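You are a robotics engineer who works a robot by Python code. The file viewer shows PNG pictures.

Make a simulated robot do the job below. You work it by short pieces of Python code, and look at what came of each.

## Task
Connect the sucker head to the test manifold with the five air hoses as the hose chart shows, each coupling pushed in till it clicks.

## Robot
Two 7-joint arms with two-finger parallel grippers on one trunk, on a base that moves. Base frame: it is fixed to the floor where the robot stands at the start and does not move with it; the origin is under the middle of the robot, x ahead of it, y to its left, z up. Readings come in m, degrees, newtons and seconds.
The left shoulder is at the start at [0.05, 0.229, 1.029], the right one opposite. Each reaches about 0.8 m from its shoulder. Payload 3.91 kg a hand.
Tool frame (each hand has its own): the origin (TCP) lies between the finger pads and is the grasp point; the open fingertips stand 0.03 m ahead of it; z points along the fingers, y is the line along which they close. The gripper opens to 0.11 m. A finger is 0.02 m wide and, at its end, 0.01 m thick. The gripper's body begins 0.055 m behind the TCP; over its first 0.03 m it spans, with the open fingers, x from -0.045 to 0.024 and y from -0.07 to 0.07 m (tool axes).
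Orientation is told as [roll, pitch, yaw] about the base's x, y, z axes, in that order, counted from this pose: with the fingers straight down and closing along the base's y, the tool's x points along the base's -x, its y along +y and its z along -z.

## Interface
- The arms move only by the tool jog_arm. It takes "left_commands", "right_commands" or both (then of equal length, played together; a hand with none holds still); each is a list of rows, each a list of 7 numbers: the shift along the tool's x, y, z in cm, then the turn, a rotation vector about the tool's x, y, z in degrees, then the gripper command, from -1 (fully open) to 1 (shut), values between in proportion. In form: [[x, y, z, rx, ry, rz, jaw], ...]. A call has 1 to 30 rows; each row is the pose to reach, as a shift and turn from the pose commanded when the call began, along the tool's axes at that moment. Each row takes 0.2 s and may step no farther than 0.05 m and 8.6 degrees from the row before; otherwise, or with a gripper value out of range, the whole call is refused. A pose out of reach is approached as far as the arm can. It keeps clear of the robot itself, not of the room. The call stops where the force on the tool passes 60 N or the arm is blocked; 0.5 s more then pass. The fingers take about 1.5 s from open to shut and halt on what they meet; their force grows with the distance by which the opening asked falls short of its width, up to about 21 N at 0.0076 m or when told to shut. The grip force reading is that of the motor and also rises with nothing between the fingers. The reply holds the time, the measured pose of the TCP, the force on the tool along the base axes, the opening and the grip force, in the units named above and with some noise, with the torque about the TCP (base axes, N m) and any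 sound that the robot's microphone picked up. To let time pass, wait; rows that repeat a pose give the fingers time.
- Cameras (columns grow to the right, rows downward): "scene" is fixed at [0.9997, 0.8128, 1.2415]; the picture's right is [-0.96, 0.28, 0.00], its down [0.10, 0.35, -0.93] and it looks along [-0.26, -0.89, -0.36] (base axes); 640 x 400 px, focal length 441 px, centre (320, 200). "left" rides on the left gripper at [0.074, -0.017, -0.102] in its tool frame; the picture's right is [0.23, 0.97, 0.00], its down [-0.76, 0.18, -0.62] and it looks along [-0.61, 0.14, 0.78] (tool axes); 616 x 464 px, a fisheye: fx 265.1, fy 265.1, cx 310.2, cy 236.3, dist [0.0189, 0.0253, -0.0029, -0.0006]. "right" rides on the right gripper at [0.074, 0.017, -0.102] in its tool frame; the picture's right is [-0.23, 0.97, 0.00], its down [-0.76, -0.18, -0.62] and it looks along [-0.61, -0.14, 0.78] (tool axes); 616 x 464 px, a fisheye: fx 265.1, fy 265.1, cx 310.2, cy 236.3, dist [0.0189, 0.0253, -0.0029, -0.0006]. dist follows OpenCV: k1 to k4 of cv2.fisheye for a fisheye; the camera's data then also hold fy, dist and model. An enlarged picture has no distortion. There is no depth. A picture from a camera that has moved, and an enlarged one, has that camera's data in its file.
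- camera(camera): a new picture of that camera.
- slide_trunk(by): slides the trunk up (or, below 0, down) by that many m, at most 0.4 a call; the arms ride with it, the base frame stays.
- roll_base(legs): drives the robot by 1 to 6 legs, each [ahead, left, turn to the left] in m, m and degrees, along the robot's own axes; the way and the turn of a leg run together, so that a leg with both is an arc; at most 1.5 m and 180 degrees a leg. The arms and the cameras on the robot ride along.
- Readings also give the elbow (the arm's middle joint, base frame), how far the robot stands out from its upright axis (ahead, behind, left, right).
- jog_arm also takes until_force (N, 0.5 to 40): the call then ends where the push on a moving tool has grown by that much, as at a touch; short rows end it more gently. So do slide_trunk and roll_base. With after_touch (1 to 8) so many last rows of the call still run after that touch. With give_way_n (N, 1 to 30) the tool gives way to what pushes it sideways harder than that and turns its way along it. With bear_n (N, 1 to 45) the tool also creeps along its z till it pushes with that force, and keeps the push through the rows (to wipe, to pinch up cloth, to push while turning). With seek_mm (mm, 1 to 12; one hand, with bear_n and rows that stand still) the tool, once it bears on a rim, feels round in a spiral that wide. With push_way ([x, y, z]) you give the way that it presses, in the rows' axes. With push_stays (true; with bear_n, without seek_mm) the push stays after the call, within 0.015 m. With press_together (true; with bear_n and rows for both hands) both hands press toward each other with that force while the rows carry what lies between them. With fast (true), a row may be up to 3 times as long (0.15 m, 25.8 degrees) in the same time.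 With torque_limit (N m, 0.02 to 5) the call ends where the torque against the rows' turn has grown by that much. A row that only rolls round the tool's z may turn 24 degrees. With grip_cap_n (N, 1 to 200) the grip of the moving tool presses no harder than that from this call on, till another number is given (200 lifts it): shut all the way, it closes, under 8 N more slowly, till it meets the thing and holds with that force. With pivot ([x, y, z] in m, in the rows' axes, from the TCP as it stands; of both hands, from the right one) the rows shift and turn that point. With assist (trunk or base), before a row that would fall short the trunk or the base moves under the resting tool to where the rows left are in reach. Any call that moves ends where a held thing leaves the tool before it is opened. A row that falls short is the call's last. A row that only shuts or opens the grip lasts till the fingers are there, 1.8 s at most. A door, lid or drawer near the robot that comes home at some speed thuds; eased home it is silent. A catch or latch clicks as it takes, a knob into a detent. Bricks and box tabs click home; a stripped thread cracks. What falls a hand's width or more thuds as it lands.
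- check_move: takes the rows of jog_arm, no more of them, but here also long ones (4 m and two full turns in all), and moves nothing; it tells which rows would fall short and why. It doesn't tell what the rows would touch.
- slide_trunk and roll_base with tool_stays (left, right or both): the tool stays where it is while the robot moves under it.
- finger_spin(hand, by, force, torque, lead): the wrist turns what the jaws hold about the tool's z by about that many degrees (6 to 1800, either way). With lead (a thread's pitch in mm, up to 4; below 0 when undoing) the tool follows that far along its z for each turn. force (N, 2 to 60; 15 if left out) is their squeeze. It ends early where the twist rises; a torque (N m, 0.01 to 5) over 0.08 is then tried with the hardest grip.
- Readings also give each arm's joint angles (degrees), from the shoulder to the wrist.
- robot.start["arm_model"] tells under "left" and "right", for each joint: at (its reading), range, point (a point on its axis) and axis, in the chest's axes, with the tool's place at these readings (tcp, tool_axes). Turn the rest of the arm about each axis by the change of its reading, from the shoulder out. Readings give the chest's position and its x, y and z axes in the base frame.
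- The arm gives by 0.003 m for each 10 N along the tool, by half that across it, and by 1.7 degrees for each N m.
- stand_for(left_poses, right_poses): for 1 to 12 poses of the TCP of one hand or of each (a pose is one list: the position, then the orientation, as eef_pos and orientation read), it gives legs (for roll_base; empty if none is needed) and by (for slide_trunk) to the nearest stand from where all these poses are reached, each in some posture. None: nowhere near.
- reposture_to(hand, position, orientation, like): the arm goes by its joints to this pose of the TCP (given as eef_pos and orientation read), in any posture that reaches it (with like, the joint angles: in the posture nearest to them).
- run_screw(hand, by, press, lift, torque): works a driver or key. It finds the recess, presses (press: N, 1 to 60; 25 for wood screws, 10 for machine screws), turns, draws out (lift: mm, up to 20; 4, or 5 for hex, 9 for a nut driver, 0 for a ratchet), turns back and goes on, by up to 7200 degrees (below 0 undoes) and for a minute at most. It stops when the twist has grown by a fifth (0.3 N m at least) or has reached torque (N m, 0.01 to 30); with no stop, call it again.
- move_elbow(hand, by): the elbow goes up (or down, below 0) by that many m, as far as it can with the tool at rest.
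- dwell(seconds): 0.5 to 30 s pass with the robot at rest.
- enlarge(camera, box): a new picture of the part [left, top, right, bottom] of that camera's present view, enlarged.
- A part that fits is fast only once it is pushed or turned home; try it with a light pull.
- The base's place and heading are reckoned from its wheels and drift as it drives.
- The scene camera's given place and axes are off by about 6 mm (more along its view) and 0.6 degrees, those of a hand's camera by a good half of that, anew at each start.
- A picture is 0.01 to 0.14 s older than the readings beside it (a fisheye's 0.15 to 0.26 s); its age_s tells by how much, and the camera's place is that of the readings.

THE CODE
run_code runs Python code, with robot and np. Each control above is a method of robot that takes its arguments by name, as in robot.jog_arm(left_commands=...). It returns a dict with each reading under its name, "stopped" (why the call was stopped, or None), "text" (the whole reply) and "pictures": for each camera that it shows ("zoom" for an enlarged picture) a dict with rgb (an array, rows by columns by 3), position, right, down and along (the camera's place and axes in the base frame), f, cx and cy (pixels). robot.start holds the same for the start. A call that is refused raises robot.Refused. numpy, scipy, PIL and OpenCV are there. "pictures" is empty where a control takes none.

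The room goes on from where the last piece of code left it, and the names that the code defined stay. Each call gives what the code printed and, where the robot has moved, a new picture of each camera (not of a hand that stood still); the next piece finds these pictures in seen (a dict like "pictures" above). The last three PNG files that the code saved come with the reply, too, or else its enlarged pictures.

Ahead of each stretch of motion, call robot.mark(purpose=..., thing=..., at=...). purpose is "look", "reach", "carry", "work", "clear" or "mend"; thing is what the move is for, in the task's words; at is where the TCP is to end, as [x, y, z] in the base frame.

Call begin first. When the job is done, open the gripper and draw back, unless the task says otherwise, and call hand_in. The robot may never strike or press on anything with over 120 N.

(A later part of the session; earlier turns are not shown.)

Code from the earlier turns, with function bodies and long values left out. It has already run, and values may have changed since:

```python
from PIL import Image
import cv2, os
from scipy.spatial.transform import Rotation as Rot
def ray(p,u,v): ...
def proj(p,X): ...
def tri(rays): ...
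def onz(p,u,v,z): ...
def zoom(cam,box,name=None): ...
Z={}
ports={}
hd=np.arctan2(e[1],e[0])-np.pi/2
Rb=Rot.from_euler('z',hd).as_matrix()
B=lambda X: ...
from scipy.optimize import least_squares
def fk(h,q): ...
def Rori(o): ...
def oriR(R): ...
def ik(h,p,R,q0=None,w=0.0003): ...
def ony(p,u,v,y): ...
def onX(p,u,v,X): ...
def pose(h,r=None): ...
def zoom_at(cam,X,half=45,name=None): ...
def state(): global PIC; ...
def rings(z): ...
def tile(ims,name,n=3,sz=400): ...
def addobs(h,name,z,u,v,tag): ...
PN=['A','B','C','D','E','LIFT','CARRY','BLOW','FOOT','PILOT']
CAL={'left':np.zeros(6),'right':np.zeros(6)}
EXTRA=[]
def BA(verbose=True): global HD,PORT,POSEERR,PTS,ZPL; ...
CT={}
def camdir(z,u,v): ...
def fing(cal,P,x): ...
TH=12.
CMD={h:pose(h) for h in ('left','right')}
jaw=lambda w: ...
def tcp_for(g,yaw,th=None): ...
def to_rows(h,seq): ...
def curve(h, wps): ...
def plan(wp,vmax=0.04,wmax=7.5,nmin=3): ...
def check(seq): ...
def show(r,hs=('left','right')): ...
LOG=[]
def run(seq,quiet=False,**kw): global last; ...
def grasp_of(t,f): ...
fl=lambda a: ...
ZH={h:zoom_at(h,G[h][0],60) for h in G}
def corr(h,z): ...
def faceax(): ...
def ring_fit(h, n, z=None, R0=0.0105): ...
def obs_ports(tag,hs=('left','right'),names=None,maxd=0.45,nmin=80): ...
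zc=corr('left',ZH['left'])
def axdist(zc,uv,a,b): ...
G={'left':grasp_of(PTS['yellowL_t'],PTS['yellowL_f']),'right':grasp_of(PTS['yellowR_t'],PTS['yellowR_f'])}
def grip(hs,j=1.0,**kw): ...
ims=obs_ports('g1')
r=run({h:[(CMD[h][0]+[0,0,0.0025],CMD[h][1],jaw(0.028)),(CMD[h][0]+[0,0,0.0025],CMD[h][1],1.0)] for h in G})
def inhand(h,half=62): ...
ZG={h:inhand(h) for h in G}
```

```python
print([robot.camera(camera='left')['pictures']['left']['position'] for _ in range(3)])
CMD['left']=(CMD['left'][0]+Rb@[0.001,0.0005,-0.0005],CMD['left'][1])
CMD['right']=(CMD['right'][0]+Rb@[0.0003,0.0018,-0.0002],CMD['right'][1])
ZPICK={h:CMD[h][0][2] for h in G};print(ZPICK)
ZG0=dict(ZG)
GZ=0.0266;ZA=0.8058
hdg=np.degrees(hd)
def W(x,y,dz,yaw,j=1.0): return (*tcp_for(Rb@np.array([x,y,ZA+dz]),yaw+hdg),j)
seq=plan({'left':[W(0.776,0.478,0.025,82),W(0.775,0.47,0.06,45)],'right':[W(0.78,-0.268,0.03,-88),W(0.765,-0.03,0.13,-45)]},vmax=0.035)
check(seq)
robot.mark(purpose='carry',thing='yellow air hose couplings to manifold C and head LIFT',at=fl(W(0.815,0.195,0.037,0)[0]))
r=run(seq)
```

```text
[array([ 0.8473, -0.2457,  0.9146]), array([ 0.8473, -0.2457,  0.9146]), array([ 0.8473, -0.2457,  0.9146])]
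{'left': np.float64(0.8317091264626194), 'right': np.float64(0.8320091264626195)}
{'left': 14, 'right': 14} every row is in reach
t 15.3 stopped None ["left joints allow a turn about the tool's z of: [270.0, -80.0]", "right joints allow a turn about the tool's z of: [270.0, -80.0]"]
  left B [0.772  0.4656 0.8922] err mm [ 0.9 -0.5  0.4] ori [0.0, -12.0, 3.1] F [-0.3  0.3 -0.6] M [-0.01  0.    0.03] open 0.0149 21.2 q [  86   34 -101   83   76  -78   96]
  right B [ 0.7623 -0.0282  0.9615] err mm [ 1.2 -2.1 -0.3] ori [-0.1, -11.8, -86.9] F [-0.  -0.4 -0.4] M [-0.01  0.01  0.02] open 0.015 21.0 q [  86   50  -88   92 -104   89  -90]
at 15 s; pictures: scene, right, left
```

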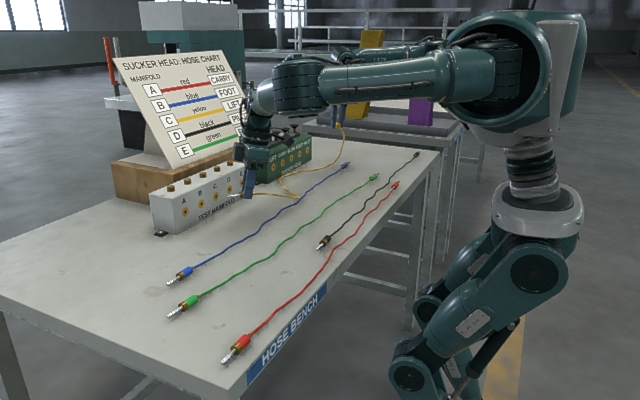

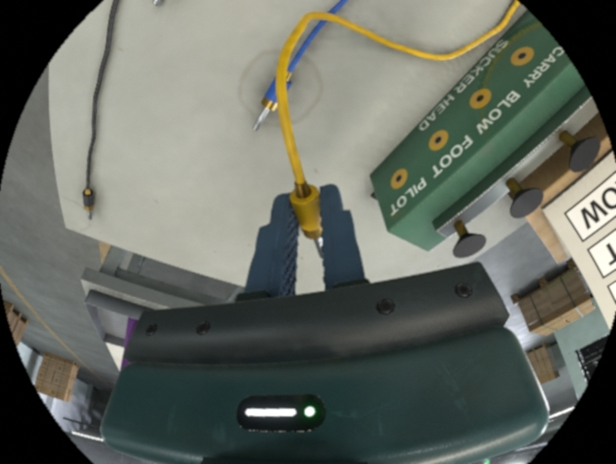

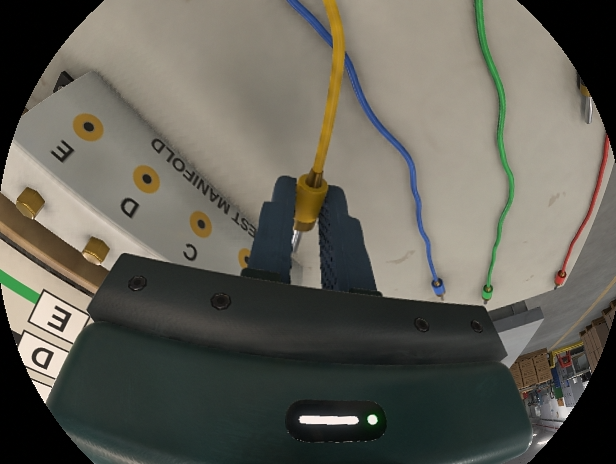

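```python
state()
z=zoom('scene',[215,110,375,210],'a.png')
ims=obs_ports('m1')
BA()
for n in PN: print(n,B(PTS[n]))
ZG={h:inhand(h) for h in G}
tile([ZG[h]['rgb'] for h in ZG],'b.png',2,616)
for uv in [(255,275),(270,300),(330,345)]: print(B(onz(z,*uv,0.81)))
```

```text
left B off mm [-0.  -1.5  1.6] rad 10.87 57
left C off mm [-0.  -1.   1.7] rad 10.96 120
left D off mm [-0.  -0.6  1.6] rad 10.99 120
left E off mm [-0.  -0.4  1.6] rad 11.0 120
right CARRY off mm [-0.  -0.5  2. ] rad 11.01 120
right BLOW off mm [0.  0.2 1.8] rad 10.99 120
right FOOT off mm [0.  0.8 1.6] rad 11.01 120
right PILOT off mm [0.  1.4 1.3] rad 11.03 120
cost 77.8 n 108
left [ 0.1 -0.8  4.8] [-0.14  0.35  0.17] sd [0.3 0.3 0.3] [0.07 0.07 0.06]
right [ 0.6 -3.8 -1.1] [ 0.06  0.08 -0.03] sd [0.3 0.3 0.4] [0.09 0.07 0.06]
c [ 0.8326 -0.3766] hd -41.98 zp,s,gap,zpl [0.8436 0.055  0.3805 0.8061] sd [0.0003 0.0003 0.0008 0.0004 0.     0.0002 0.0005]
max res mm 0.822426826763094
A [0.8721 0.5752 0.8436]
B [0.872  0.5202 0.8436]
C [0.8718 0.4652 0.8436]
D [0.8717 0.4102 0.8436]
E [0.8716 0.3552 0.8436]
LIFT [0.8712 0.1947 0.8436]
CARRY [0.8711 0.1397 0.8436]
BLOW [0.871  0.0847 0.8436]
FOOT [0.8709 0.0297 0.8436]
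PILOT [ 0.8707 -0.0253  0.8436]
[0.8759 0.1509 0.81  ]
[0.8358 0.1974 0.81  ]
[0.7505 0.2624 0.81  ]
at 15 s; pictures: a.png, b.png
```

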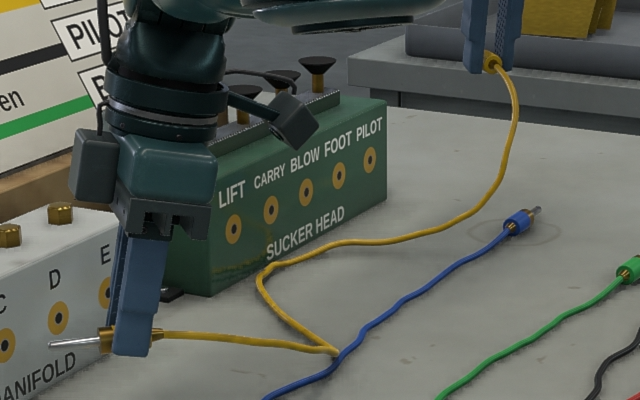

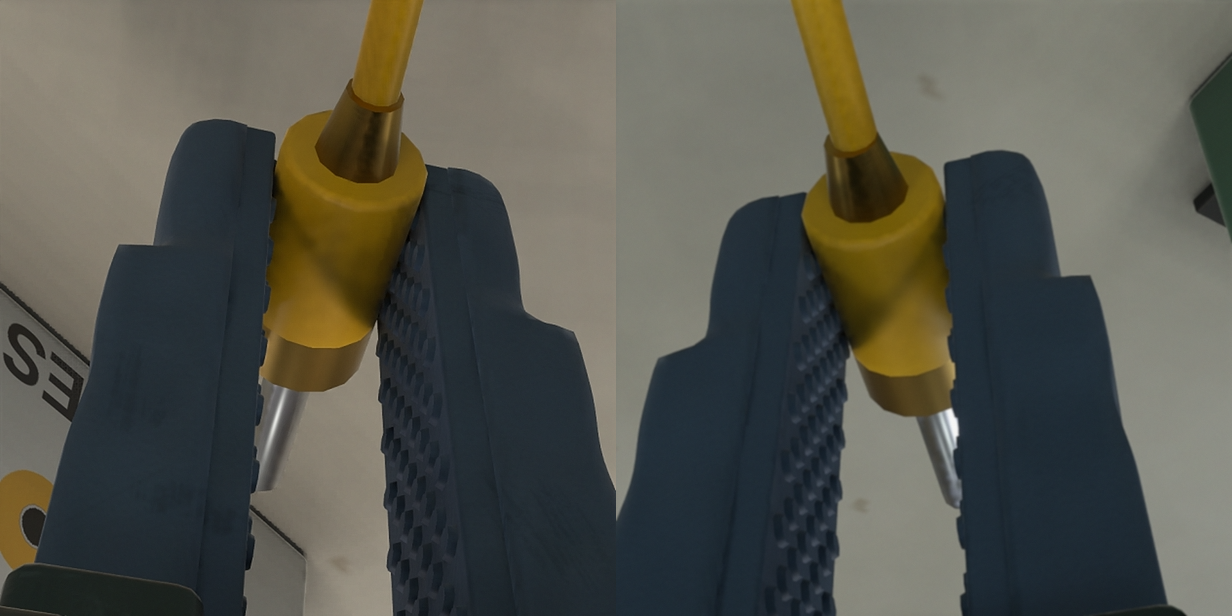

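```python
seq=plan({'left':[W(0.745,0.49,0.17,5),W(0.745,0.475,0.14,0),W(0.785,0.465,0.05,0)],
          'right':[W(0.745,-0.02,0.19,-5),W(0.745,0.15,0.15,0),W(0.785,0.195,0.05,0)]},vmax=0.035)
check(seq)
robot.mark(purpose='carry',thing='yellow air hose couplings to manifold C and head LIFT',at=fl(W(0.815,0.195,0.037,0)[0]))
r=run(seq)
state()
z=zoom('scene',[190,130,382,250],'a.png')
```

```text
{'left': 34, 'right': 34} every row is in reach
t 21.8 stopped None ["left joints allow a turn about the tool's z of: [220.0, -120.0]", "right joints allow a turn about the tool's z of: [310.0, -60.0]"]
  left B [0.7692 0.4659 0.8973] err mm [-0.4  0.6 -0.2] ori [0.0, -12.0, -41.8] F [ 0.5 -0.1 -0.4] M [0.05 0.   0.02] open 0.0149 21.0 q [  86   40 -100   88   78  -70   50]
  right B [0.7699 0.1903 0.9039] err mm [ 0.1 -0.5  0.2] ori [0.0, -12.0, -42.0] F [-0.7 -0.1  0.2] M [ 0.01 -0.    0.02] open 0.015 21.2 q [  81   22  -92   83 -108   79 -115]
t 23.1 stopped None ["left joints allow a turn about the tool's z of: [220.0, -120.0]", "right joints allow a turn about the tool's z of: [320.0, -50.0]"]
  left B [0.7793 0.4644 0.8821] err mm [-0.2 -0.6  0.3] ori [0.0, -12.0, -41.8] F [-0.  -0.4  0. ] M [-0.01  0.02 -0.05] open 0.0149 21.9 q [  84   38 -100   84   78  -68   48]
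  right B [0.7803 0.1927 0.8821] err mm [ 0.9 -2.3  0.3] ori [0.0, -11.9, -42.0] F [ 0.   0.4 -0.6] M [-0.02 -0.02  0.02] open 0.015 21.1 q [  79   20  -93   78 -109   76 -117]
at 23 s; pictures: scene, right, left, a.png
```

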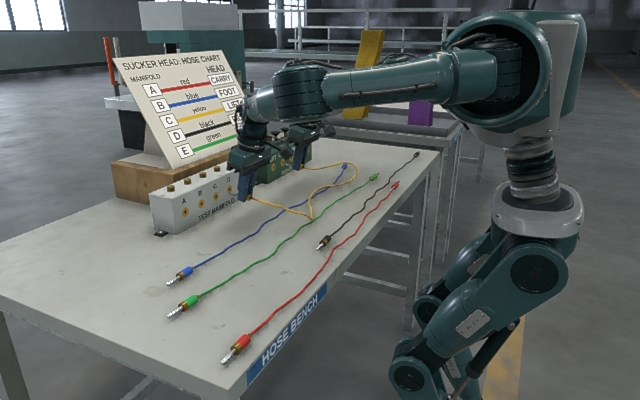

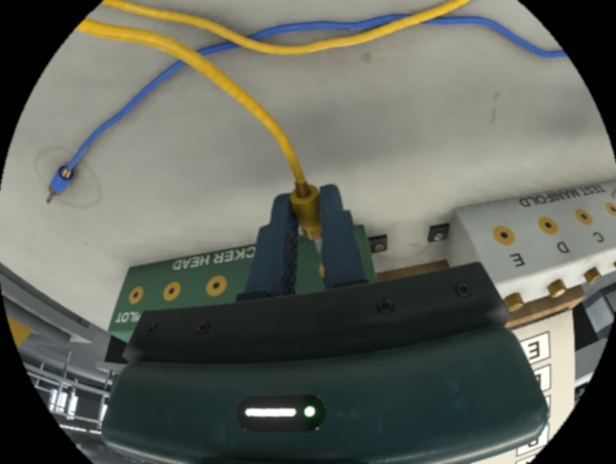

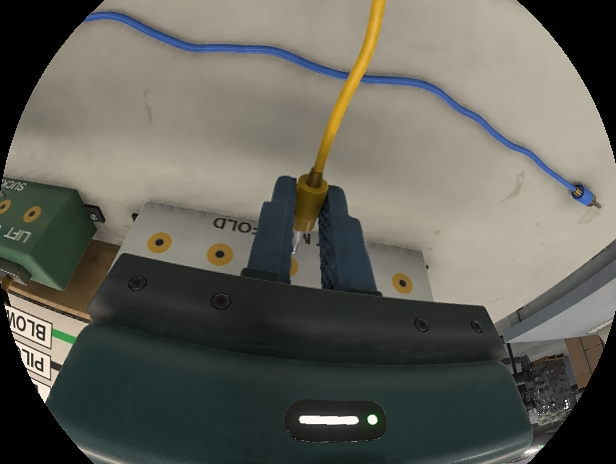

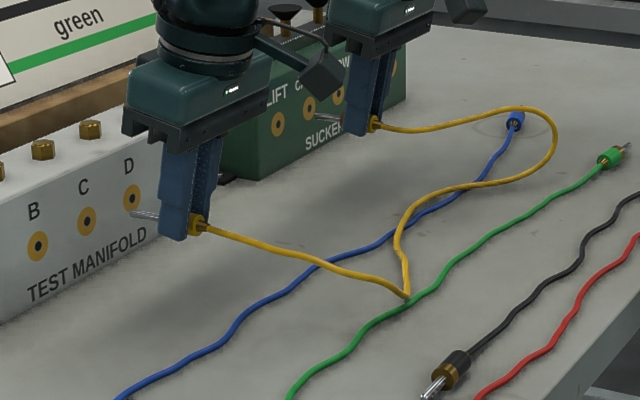

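```python
ims=obs_ports('p1',maxd=0.3)
def rect(h,X,wy=0.02,z0=-0.055,z1=0.02,sc=0.0001):
    nx,ey=faceax();pc=corr(h,PIC[h])
    uv=proj(pc,[X+a*ey+[0,0,b] for a in(-wy,wy) for b in (z0,z1)]);lo=uv.min(0)-3;hi=uv.max(0)+3
    zc=corr(h,zoom(h,[*np.maximum(lo,0),*np.minimum(hi,[616,464])]))
    Y,Zz=np.meshgrid(np.arange(wy,-wy,-sc),np.arange(z1,z0,-sc))
    Wd=X+Y[...,None]*ey+Zz[...,None]*np.array([0,0,1.])
    uv=proj(zc,Wd.reshape(-1,3)).reshape(*Y.shape,2).astype(np.float32)-0.5
    im=cv2.remap(zc['rgb'],uv[...,0],uv[...,1],cv2.INTER_LINEAR)
    for k in (0,-0.04,-0.045,-0.05): cv2.line(im,(0,int((z1-k)/sc)),(40,int((z1-k)/sc)),(255,0,0),1)
    cv2.drawMarker(im,(int(wy/sc),int(z1/sc)),(255,0,0),0,20)
    return im
tile([rect('left',PORT['D']),rect('left',PORT['E']),rect('right',PORT['BLOW'])],'a.png',3,400)
for h in G:
    print(h,CMD[h][1].T@(PIC[h]['position']-CMD[h][0]))
```

```text
left A off mm [-0.  -1.5  0. ] rad 10.95 120
left C off mm [-0.  -0.3  0.4] rad 10.72 45
left D off mm [-0.  -0.1  0.6] rad 10.94 120
left E off mm [0.  0.4 0.8] rad 10.94 120
right D off mm [-0.  -0.8  1.5] rad 10.93 120
right E off mm [-0.  -0.5  1.5] rad 10.95 120
right BLOW off mm [0.  1.3 1.1] rad 11.09 120
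right FOOT off mm [0.  1.5 1. ] rad 11.1 120
left [ 0.075  -0.0171 -0.1022]
right [ 0.0735  0.0177 -0.1021]
at 23 s; pictures: a.png
```

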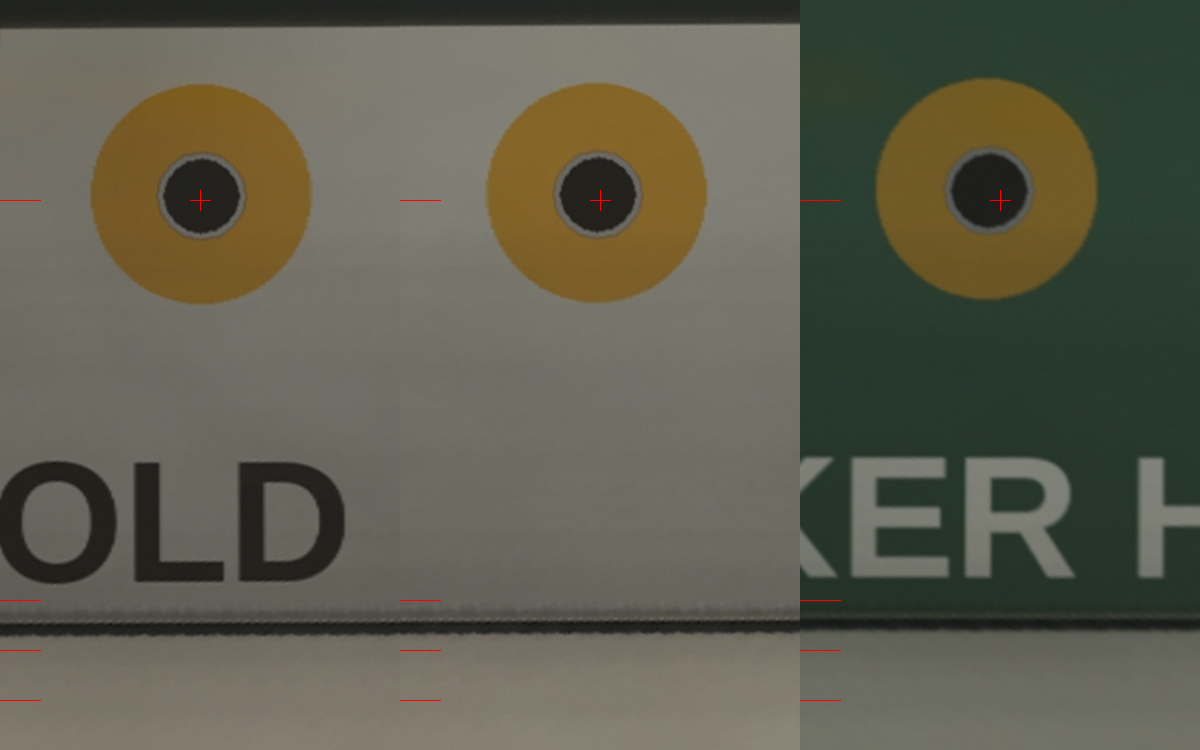

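```python
import inspect
EXTRA[:]=[fing,lambda cal,P,x:np.array([(x[16]-0.055)/0.00003,(x[17]-0.38)/0.0003,(x[15]-x[18]-0.037)/0.0003])]
BA()
for n in PN: print(n,B(PTS[n]))
TIP=0.048
def port_pose(h,n,gap,dy=0,dz=0):
    nx,ey=faceax()
    g=PORT[n]-nx*(TIP+gap)+ey*dy
    P,R=tcp_for(g,np.degrees(HD));P[2]=ZPICK[h]+0.037+dz
    return P,R
TGT={'left':'C','right':'LIFT'}
CMD['right']=(CMD['right'][0]+Rb@[0.0005,-0.001,0],CMD['right'][1])
CMD['left']=(CMD['left'][0]+Rb@[-0.0003,0,0],CMD['left'][1])
robot.mark(purpose='carry',thing='yellow air hose couplings to manifold C and head LIFT',at=fl(port_pose('left','C',0.005)[0]))
r=run(plan({h:[(*port_pose(h,n,0.005),1.0)] for h,n in TGT.items()},vmax=0.015))
state()
def view_align(tag,hs=('left','right')):
    ims=[];nx,ey=faceax()
    for h in hs:
        n=TGT[h];z=zoom_at(h,PORT[n]-nx*0.015,38);zc=corr(h,z);im=z['rgb'].copy()
        th=np.linspace(0,2*np.pi,40)
        for rad in (0.011,0.0038):
            uv=proj(zc,[PORT[n]+rad*(np.cos(a)*ey+[0,0,np.sin(a)]) for a in th])
            for p in uv: cv2.circle(im,tuple(p.round().astype(int)),1,(0,255,255),-1)
        P,R=CMD[h];P=z['position']-R@CT[h][0]
        a=R@np.array([-np.cos(np.radians(TH)),0,np.sin(np.radians(TH))]);g=P+R[:,2]*(ZPICK[h]-ZPL)/np.cos(np.radians(TH))
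        for s,rad in ((TIP-0.0015,0.0031),(TIP-0.028,0.008),(TIP-0.036,0.008)):
            uv=proj(zc,[g+a*s+rad*(np.cos(t)*ey+[0,0,np.sin(t)]) for t in th])
            for p in uv: cv2.circle(im,tuple(p.round().astype(int)),1,(255,0,0),-1)
        ims.append(im);Z['al',h]=z
    tile(ims,'a.png',2,616)
view_align('x')
ims=obs_ports('p2',maxd=0.22)
z=zoom_at('scene',ports['C'],53,'b.png')
```

```text
cost 98.7 n 122
left [-0.3 -0.9  4.4] [-0.19  0.42  0.22] sd [0.2 0.3 0.3] [0.07 0.06 0.05]
right [ 0.6 -3.9 -1.2] [ 0.03  0.04 -0.03] sd [0.3 0.3 0.3] [0.08 0.06 0.04]
c [ 0.8328 -0.3769] hd -42.0 zp,s,gap,zpl [0.8437 0.055  0.3804 0.8065] sd [0.0002 0.0002 0.0008 0.0003 0.     0.0002 0.0004]
max res mm 0.8539673665718186
A [0.8726 0.5751 0.8437]
B [0.8724 0.5201 0.8437]
C [0.8723 0.4651 0.8437]
D [0.8722 0.4101 0.8437]
E [0.872  0.3551 0.8437]
LIFT [0.8716 0.1947 0.8437]
CARRY [0.8715 0.1397 0.8437]
BLOW [0.8713 0.0847 0.8437]
FOOT [0.8712 0.0297 0.8437]
PILOT [ 0.871  -0.0254  0.8437]
t 24.4 stopped None ["left joints allow a turn about the tool's z of: [210.0, -130.0]", "right joints allow a turn about the tool's z of: [320.0, -50.0]"]
  left B [0.8146 0.4636 0.8683] err mm [ 0.8 -1.6 -0.4] ori [0.0, -12.0, -41.8] F [-1.2 -0.5  0.3] M [ 0.05 -0.04 -0.03] open 0.0149 20.9 q [ 82  32 -98  72  79 -67  42]
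  right B [0.8141 0.1944 0.8691] err mm [ 1.  -0.4  0.1] ori [0.0, -11.9, -42.0] F [-0.5  0.2  0.1] M [-0.02 -0.04  0.  ] open 0.015 21.0 q [  78   15  -92   66 -108   74 -124]
left B off mm [-0.  -2.9  0.7] rad 10.92 50
left C off mm [-0.  -2.5  0.7] rad 10.93 57
left D off mm [-0.  -2.1  0.7] rad 10.96 120
left E off mm [-0.  -1.8  0.7] rad 10.97 120
right LIFT off mm [0.  0.4 0.4] rad 11.03 51
right CARRY off mm [0.  0.6 0.3] rad 11.07 49
at 24 s; pictures: scene, right, left, a.png, b.png
```

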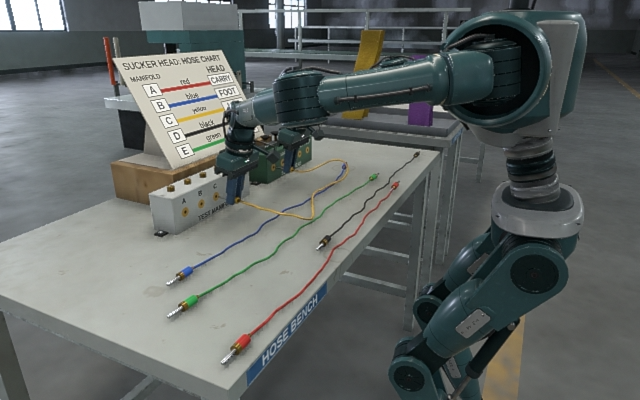

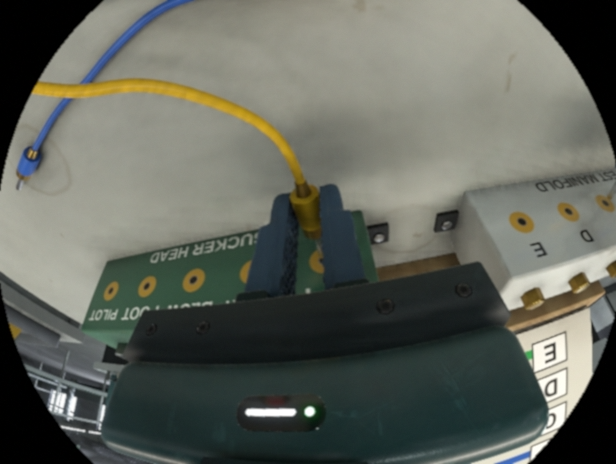

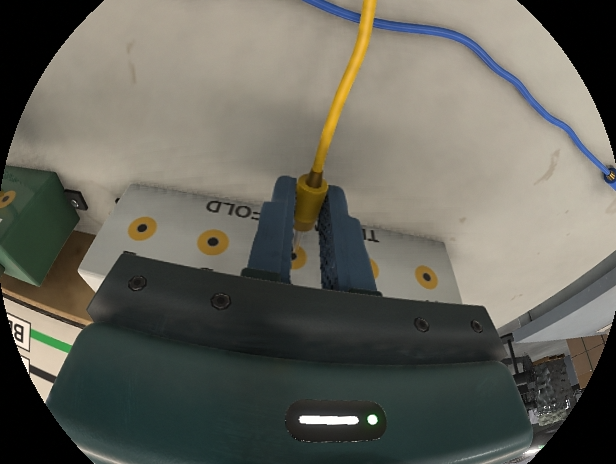

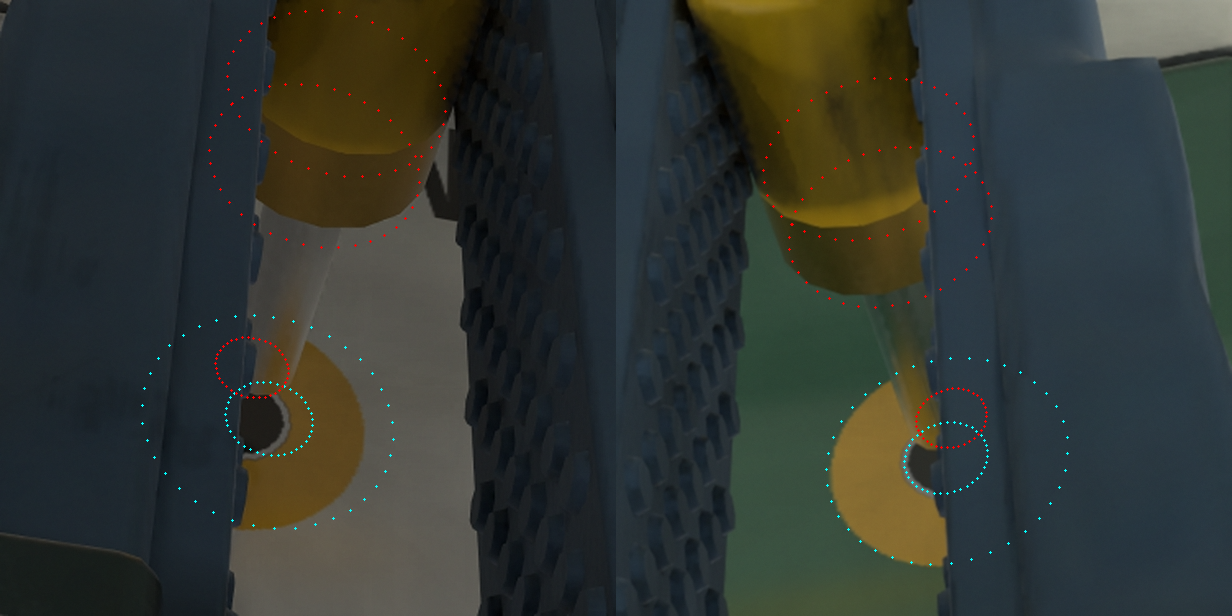

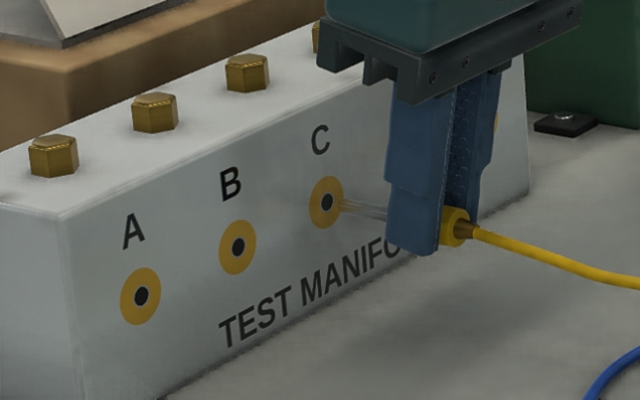

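```python
YB={'left':0.00035,'right':-0.00055}
def align(h,n=None,verbose=True):
    n=n or TGT[h];nx,ey=faceax();pc=corr(h,PIC[h]);o=pc['position']
    fs={}
    for m in PN:
        if np.linalg.norm(PORT[m]-o)<0.26:
            f=ring_fit(h,m,R0=0.011)
            if f is not None and (f['n']>=80 or m==n) and abs(f['rad']-0.011)<0.0005 and np.linalg.norm(f['X']-PORT[m])<0.005: fs[m]=f
    def res(x):
        r=[]
        for m,f in fs.items():
            d=f['X']-o;L=np.linalg.norm(d);d=d/L;d=d+np.cross(x[3:],d)
            v=PORT[m]-(o+x[:3]);w=1 if f['n']>=80 else 0.4
            r+=[np.cross(v,d)/0.0001*w,[(np.linalg.norm(v)-L*0.011/f['rad'])/0.0007*w**2]]
        return np.concatenate(r+[x[:3]/0.0012,x[3:]/np.radians(0.15)])
    x=least_squares(res,np.zeros(6),x_scale=1e-3).x
    C=np.array([PIC[h]['right'],PIC[h]['down'],PIC[h]['along']]).T
    R=Rot.from_rotvec(x[3:]).as_matrix()@C@CT[h][1].T
    P=PIC[h]['position']+x[:3]-R@CT[h][0]
    a=R@np.array([-np.cos(np.radians(TH)),0,np.sin(np.radians(TH))])
    tip=P+R[:,2]*(ZPICK[h]-ZPL)/np.cos(np.radians(TH))+a*TIP+R[:,1]*YB[h]
    e=PORT[n]-tip;out=np.array([e@nx,e@ey,e[2]])
    if verbose: print(h,n,'port-tip mm',(out*1000).round(2),'rings',{m:f['n'] for m,f in fs.items()},'vis TCP-CMD',(B(P-CMD[h][0])*1000).round(1),'ori',oriR(R).round(2))
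    return out
AL={h:align(h) for h in TGT}
```

```text
left C port-tip mm [ 5.38 -0.17  0.49] rings {'A': 120, 'C': 57, 'D': 120, 'E': 120} vis TCP-CMD [-0.2 -0.4 -0.4] ori [ -0.04 -12.05 -41.75]
right LIFT port-tip mm [ 6.35 -0.53 -0.57] rings {'E': 120, 'LIFT': 51, 'BLOW': 120} vis TCP-CMD [-1.2  1.   0.8] ori [  0.1  -11.87 -41.96]
at 24 s; pictures: 150_zoom.png, 151_zoom.png, 152_zoom.png
```

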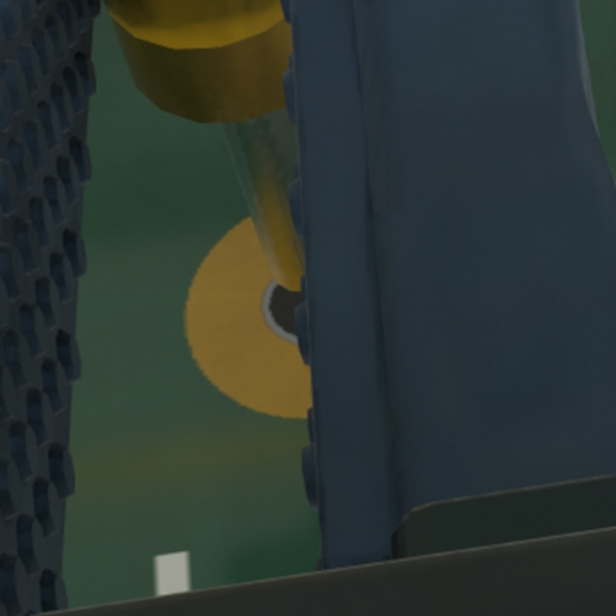

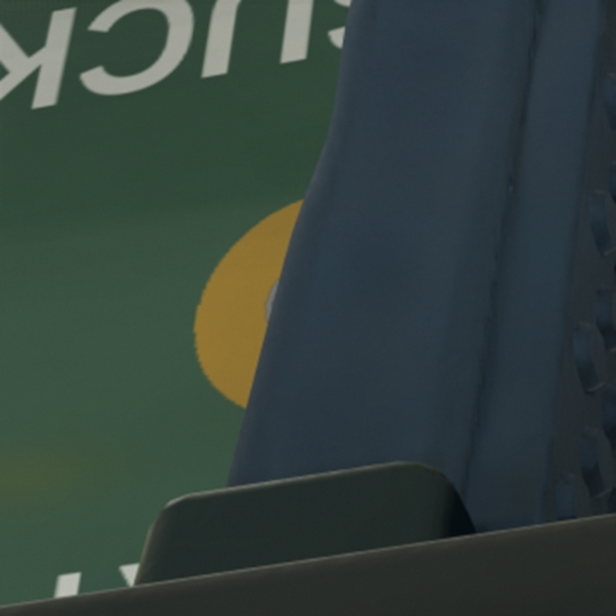

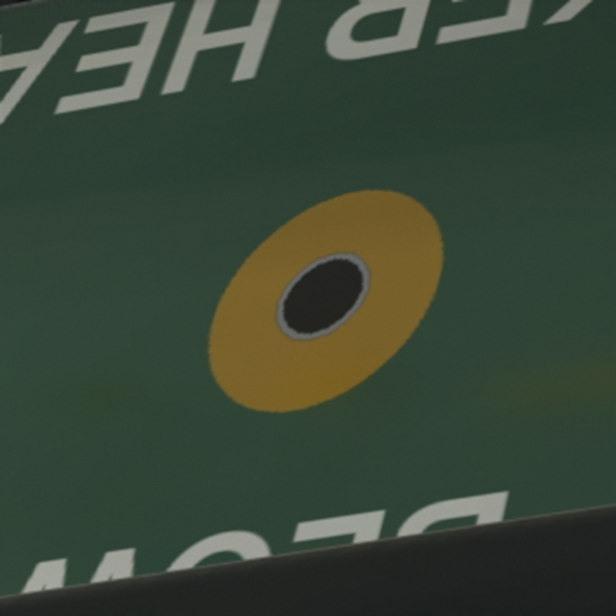

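```python
def push_seq(h,d,dy=0,dz=0,step=0.004,j=1.0,n=None):
    nx,ey=faceax();P,R=CMD[h];n=n or max(1,int(np.ceil(abs(d)/step)))
    return [(P+nx*d*(i+1)/n+ey*dy+np.array([0,0,dz]),R,j) for i in range(n)]
START={h:(CMD[h][0].copy(),AL[h][0]) for h in AL}
def depth(h,r=None):
    nx,ey=faceax();return (pose(h,r)[0]-START[h][0])@nx-START[h][1]
robot.mark(purpose='work',thing='push yellow coupling into manifold port C',at=fl(port_pose('left','C',-0.03)[0]))
r=run({'left':push_seq('left',AL['left'][0]+0.030,-0.0002,0.0003,step=0.003)},until_force=10)
print('depth',depth('left'))
z=zoom_at('scene',ports['C'],53,'b.png')
```

```text
t 27.2 stopped stopped in row 12 (left hand): the force on the tool changed by as much as was asked; the commanded pose now lies on the row's line, as far along as the tool got ["left joints allow a turn about the tool's z of: [200.0, -140.0]", "stopped in row 12 (left hand): the force on the tool changed by as much as was asked; the commanded pose now lies on the row's line, as far along as the tool got"]
  left B [0.8419 0.4648 0.8677] err mm [-7.3 -0.2 -1.3] ori [-0.2, -11.6, -42.4] F [-0.4 -1.   0.1] M [ 0.01  0.02 -0.07] open 0.0149 21.3 q [ 81  27 -97  62  81 -67  35]
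depth 0.022743379999439574
at 27 s; pictures: scene, left, b.png
```

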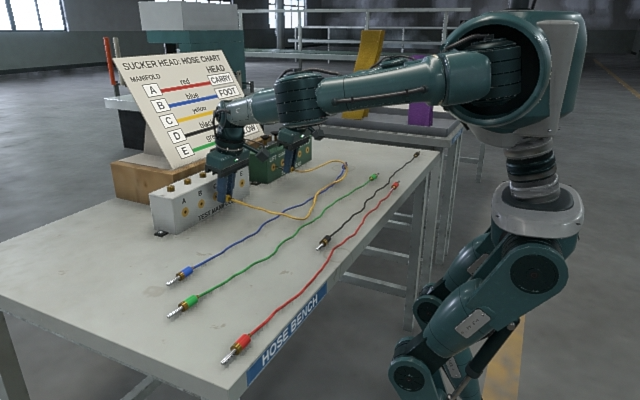

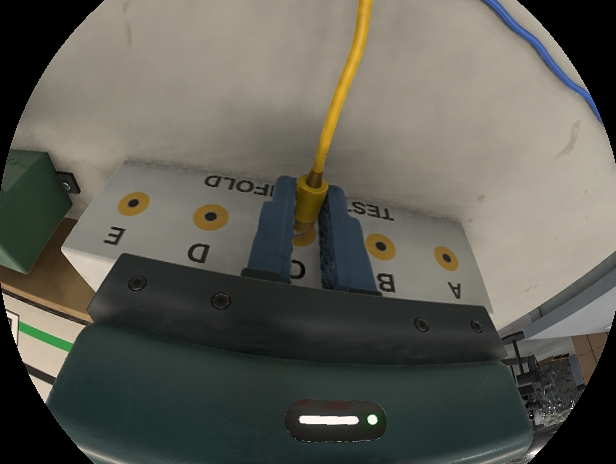

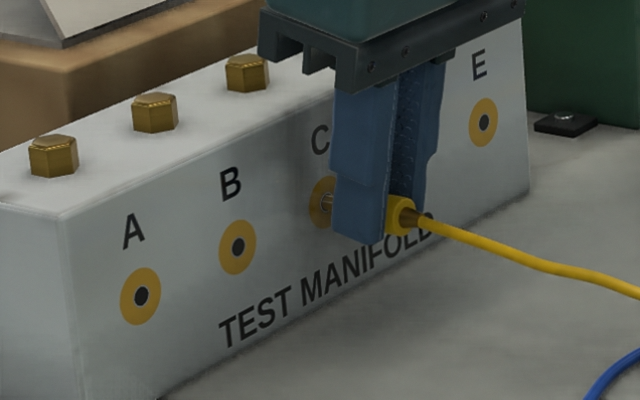

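```python
nx,ey=faceax()
Pl=START['left'][0]+ey*-0.0002+np.array([0,0,0.0003]);Rl=port_pose('left','C',0)[1]
CMD['left']=(Pl+nx*((pose('left')[0]-Pl)@nx),Rl)
def push(hs,d,corrs=None,step=0.003,**kw):
    nx,ey=faceax()
    seq={h:push_seq(h,d[h],*(corrs[h] if corrs else (0,0)),n=max(1,int(np.ceil(max(abs(v) for v in d.values())/step)))) for h in hs}
    r=run(seq,**kw)
    if r['stopped']:
        for h in hs:
            P,R,_=seq[h][-1];CMD[h]=(P+nx*((pose(h)[0]-P)@nx),R)
    print('depth mm',{h:round(depth(h)*1000,1) for h in hs})
    return r
state();z0=inhand('left')
r=push(['left'],{'left':0.013},until_force=28)
state();z1=inhand('left')
tile([z0['rgb'],z1['rgb']],'a.png',2,616)
z=zoom_at('scene',ports['C'],53,'b.png')
```

```text
t 28.6 stopped None ["left joints allow a turn about the tool's z of: [200.0, -140.0]"]
  left B [0.8488 0.4635 0.8683] err mm [-6.1 -1.4 -0.7] ori [0.2, -11.3, -42.0] F [-9.3  0.  -0.6] M [0.01 0.23 0.  ] open 0.0149 21.3 q [ 81  25 -96  57  82 -68  33]
depth mm {'left': np.float64(29.6)}
at 29 s; pictures: scene, left, a.png, b.png
```

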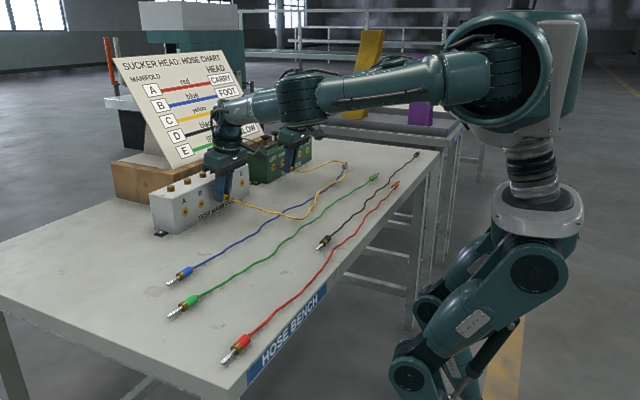

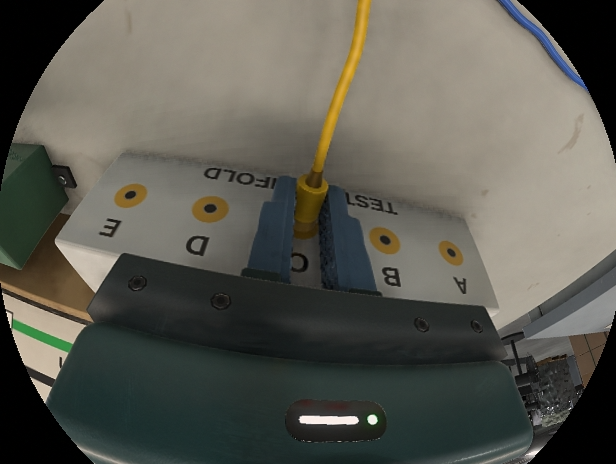

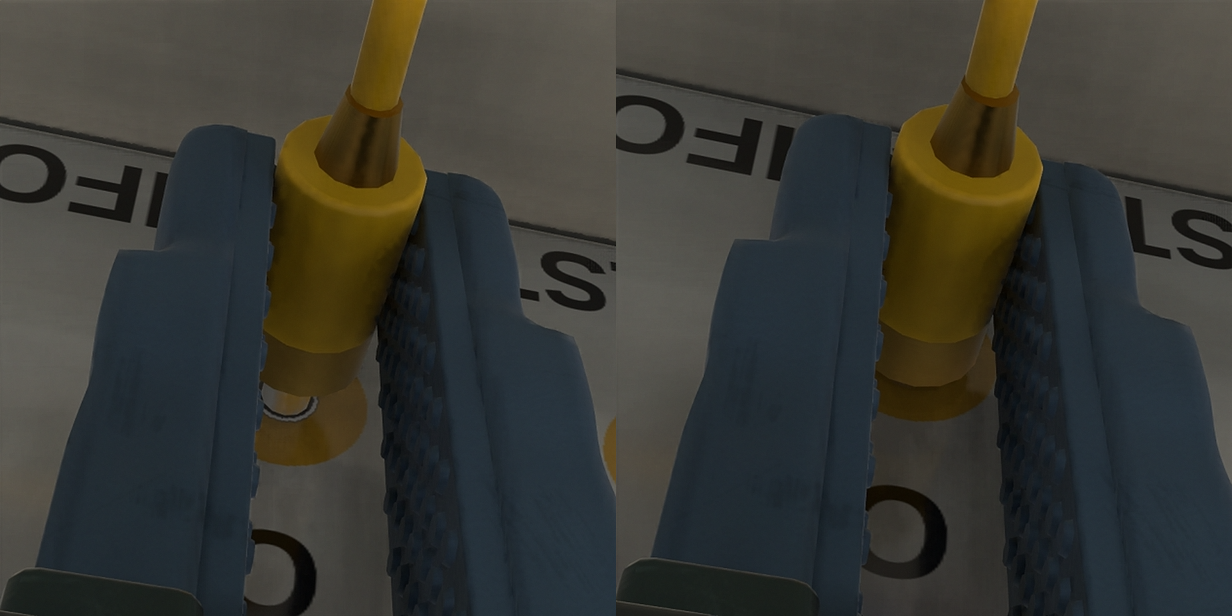

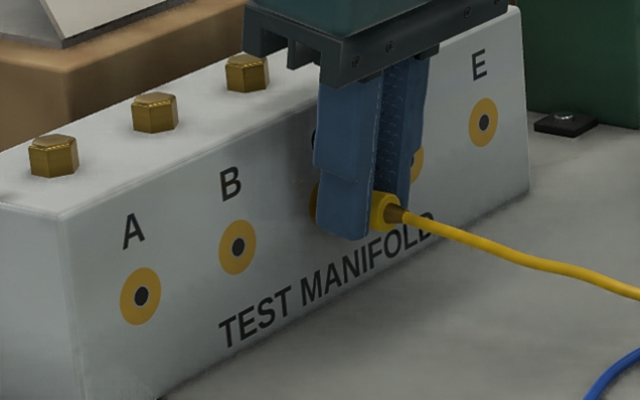

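```python
print(LOG[-2]['text']);print('-----');print(LOG[-1]['text']);print(LOG[-1].keys())
a=align('left')
z=zoom_at('left',PORT['C'],22);im=np.clip(z['rgb'].astype(float)*2.2,0,255).astype(np.uint8);Image.fromarray(im).save('a.png')
```

```text
time_s: 27.2
left_eef_pos: [0.9372, -0.2155, 0.8677]
left_orientation: [-0.2, -11.6, -42.4]
left_ft_force: [-1.0, -0.5, 0.1]
left_moment: [0.02, 0.01, -0.07]
left_opening: 0.0149
left_gripper_force: 21.3
left_joint angles: [81.1, 27.1, -96.6, 61.6, 81.4, -67.2, 34.9]
left_elbow: [0.8153, 0.0859, 1.1238]
right_eef_pos: [0.7358, -0.3988, 0.8692]
right_orientation: [0.0, -11.9, -42.0]
right_ft_force: [-0.6, -0.2, 0.2]
right_moment: [-0.04, 0.02, 0.01]
right_opening: 0.015
right_gripper_force: 21.4
right_joint angles: [78.4, 15.1, -92.4, 66.3, -108.2, 73.7, -123.8]
right_elbow: [0.4127, -0.4143, 1.1067]
left joints allow a turn about the tool's z of: [200.0, -140.0]
trunk travel left (down, up): [-0.39, 0.113]
robot x, y, heading: [0.3329, 0.0357, -40.2]
stands out: [0.653, 0.295, 0.418, 0.354]
chest position: [0.3347, 0.0326, 1.1698]
chest axes: [[0.7635, -0.6458, 0.0], [0.6458, 0.7635, 0.0001], [-0.0001, -0.0001, 1.0]]
stopped in row 12 (left hand): the force on the tool changed by as much as was asked; the commanded pose now lies on the row's line, as far along as the tool got
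-----
time_s: 28.6
left_eef_pos: [0.9415, -0.221, 0.8683]
left_orientation: [0.2, -11.3, -42.0]
left_ft_force: [-6.9, 6.2, -0.6]
left_moment: [0.16, 0.16, 0.0]
left_opening: 0.0149
left_gripper_force: 21.3
left_joint angles: [80.9, 24.8, -96.1, 57.3, 81.9, -67.8, 33.3]
left_elbow: [0.8104, 0.0758, 1.1217]
right_eef_pos: [0.735, -0.3966, 0.8696]
right_orientation: [0.0, -12.0, -42.0]
right_ft_force: [-0.9, -0.7, 0.6]
right_moment: [0.02, 0.02, 0.03]
right_opening: 0.015
right_gripper_force: 21.0
right_joint angles: [78.4, 15.1, -92.4, 66.3, -108.2, 73.7, -123.8]
right_elbow: [0.4127, -0.4143, 1.1067]
left joints allow a turn about the tool's z of: [200.0, -140.0]
trunk travel left (down, up): [-0.39, 0.113]
robot x, y, heading: [0.3329, 0.0358, -40.2]
stands out: [0.661, 0.295, 0.406, 0.354]
chest position: [0.3347, 0.0342, 1.1691]
chest axes: [[0.7637, -0.6456, 0.0008], [0.6456, 0.7637, -0.0001], [-0.0005, 0.0006, 1.0]]
dict_keys(['stopped', 'text', 'time_s', 'left_eef_pos', 'left_orientation', 'left_ft_force', 'left_moment', 'left_opening', 'left_gripper_force', 'left_joint angles', 'left_elbow', 'right_eef_pos', 'right_orientation', 'right_ft_force', 'right_moment', 'right_opening', 'right_gripper_force', 'right_joint angles', 'right_elbow', "left joints allow a turn about the tool's z of", 'trunk travel left (down, up)', 'robot x, y, heading', 'stands out', 'chest position', 'chest axes'])
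left C port-tip mm [-27.77  -0.06   0.59] rings {'A': 120, 'B': 120, 'C': 50, 'D': 120, 'E': 120} vis TCP-CMD [-7.8 -0.   0. ] ori [  0.04 -11.21 -42.07]
at 29 s; pictures: a.png
```

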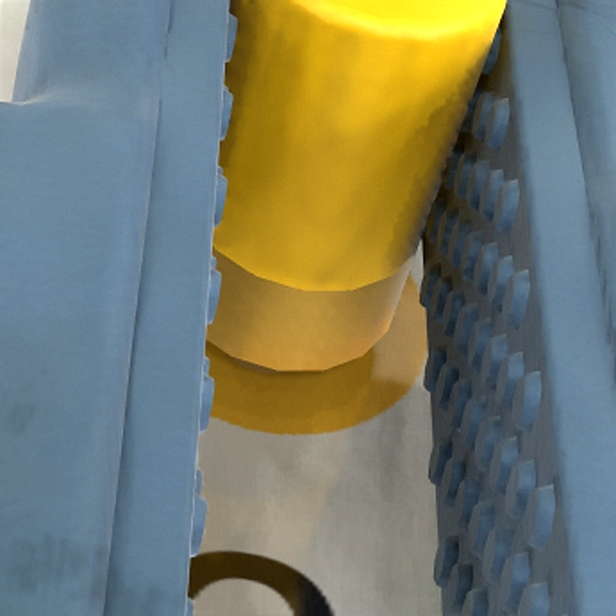

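```python
r=push(['left'],{'left':0.008},until_force=18,step=0.002)
state();a=align('left')
def collar(h,n=None):
    z=zoom_at(h,PORT[n or TGT[h]],22);im=z['rgb'].astype(float);return np.clip(im*110/np.median(im.mean(2)),0,255).astype(np.uint8)
tile([collar('left'),inhand('left')['rgb']],'a.png',2,616)
```

```text
t 29.8 stopped None ["left joints allow a turn about the tool's z of: [200.0, -140.0]", 'heard: snap']
  left B [0.8528 0.4643 0.8688] err mm [-10.1  -0.6  -0.2] ori [0.3, -10.4, -42.0] F [-22.7   2.5   3.3] M [0.07 0.49 0.03] open 0.0151 20.8 q [ 81  23 -96  54  83 -69  31]
depth mm {'left': np.float64(33.6)}
left C port-tip mm [-31.3   -0.14   1.3 ] rings {'A': 120, 'B': 120, 'D': 120, 'E': 120} vis TCP-CMD [-11.9  -0.1   0. ] ori [  0.26 -10.38 -41.99]
at 30 s; pictures: scene, a.png
```

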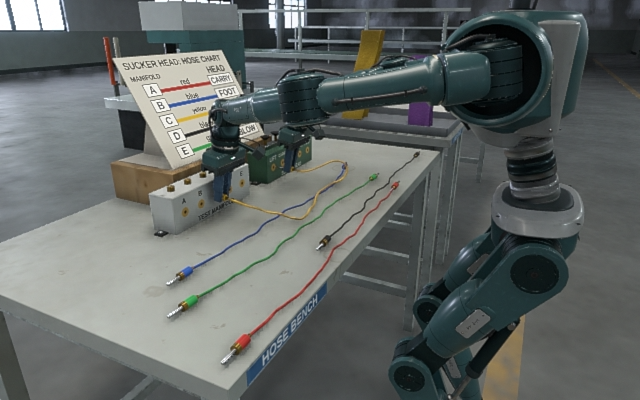

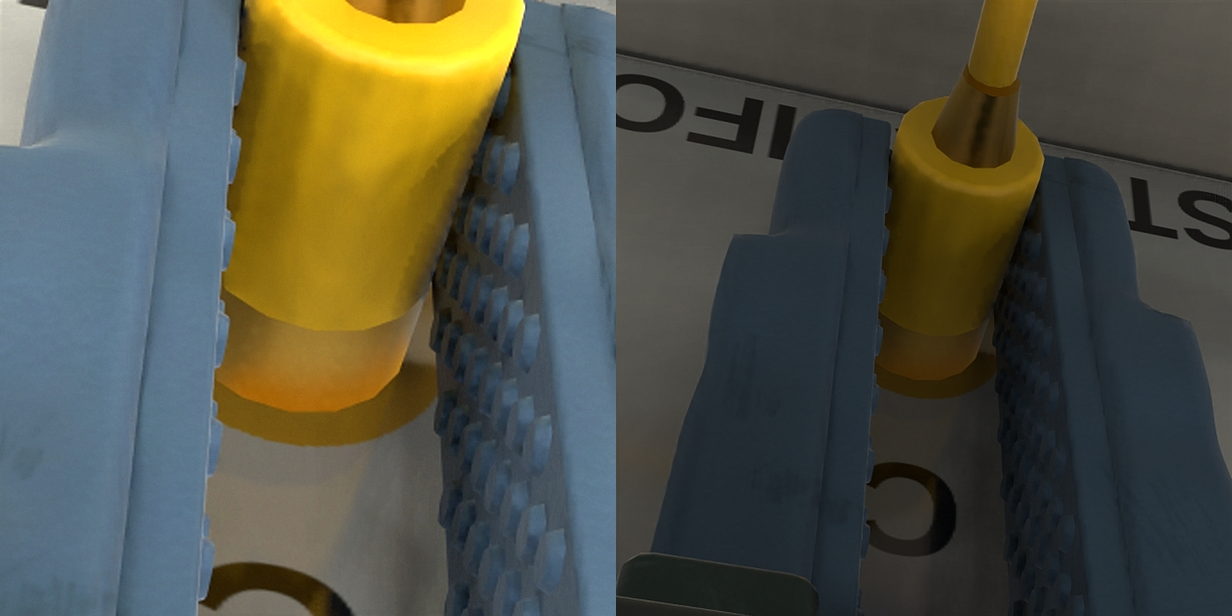

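```python
robot.mark(purpose='work',thing='light pull on yellow coupling in port C',at=fl(port_pose('left','C',-0.029)[0]))
r=push(['left'],{'left':-0.014},step=0.005)
robot.mark(purpose='work',thing='push yellow coupling into head port LIFT',at=fl(port_pose('right','LIFT',-0.03)[0]))
r=push(['right'],{'right':AL['right'][0]+0.012},{'right':(-0.0005,-0.0004)},step=0.004,until_force=6)
if not r['stopped']:
    r=push(['right'],{'right':0.030},step=0.004,until_force=28)
state();a=align('left');a=align('right')
tile([collar('left'),collar('right')],'a.png',2,616)
```

```text
t 30.6 stopped None ["left joints allow a turn about the tool's z of: [200.0, -140.0]"]
  left B [0.8525 0.4638 0.8691] err mm [ 3.6 -1.1  0.1] ori [0.0, -11.9, -42.0] F [ 5.8 -1.7 -2.8] M [-0.06  0.04 -0.03] open 0.0149 20.2 q [ 81  25 -96  58  81 -67  34]
depth mm {'left': np.float64(33.4)}
t 32.1 stopped None ["right joints allow a turn about the tool's z of: [320.0, -40.0]"]
  right B [0.83   0.194  0.8689] err mm [-1.4 -0.2  0.3] ori [0.0, -11.5, -42.0] F [-3.5  0.9 -1.2] M [0.02 0.16 0.04] open 0.015 21.0 q [  78   12  -92   60 -107   73 -128]
depth mm {'right': np.float64(10.6)}
t 34.1 stopped None ["right joints allow a turn about the tool's z of: [320.0, -30.0]", 'heard: snap']
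  right B [0.8536 0.1941 0.8698] err mm [-7.9 -0.1  1.2] ori [-0.2, -10.2, -41.9] F [-25.2  -2.8   1.7] M [-0.1   0.59 -0.07] open 0.0152 20.9 q [  78    7  -91   47 -104   73 -136]
depth mm {'right': np.float64(34.1)}
left C port-tip mm [-29.85  -0.36   0.36] rings {'A': 120, 'B': 120, 'D': 120, 'E': 120} vis TCP-CMD [-0.2  0.2 -0.7] ori [  0.03 -12.21 -42.  ]
right LIFT port-tip mm [-32.17   0.2    1.48] rings {'D': 120, 'E': 120, 'CARRY': 120, 'BLOW': 120} vis TCP-CMD [-10.2   1.    0.9] ori [ -0.22 -10.06 -41.95]
at 34 s; pictures: scene, right, a.png
```

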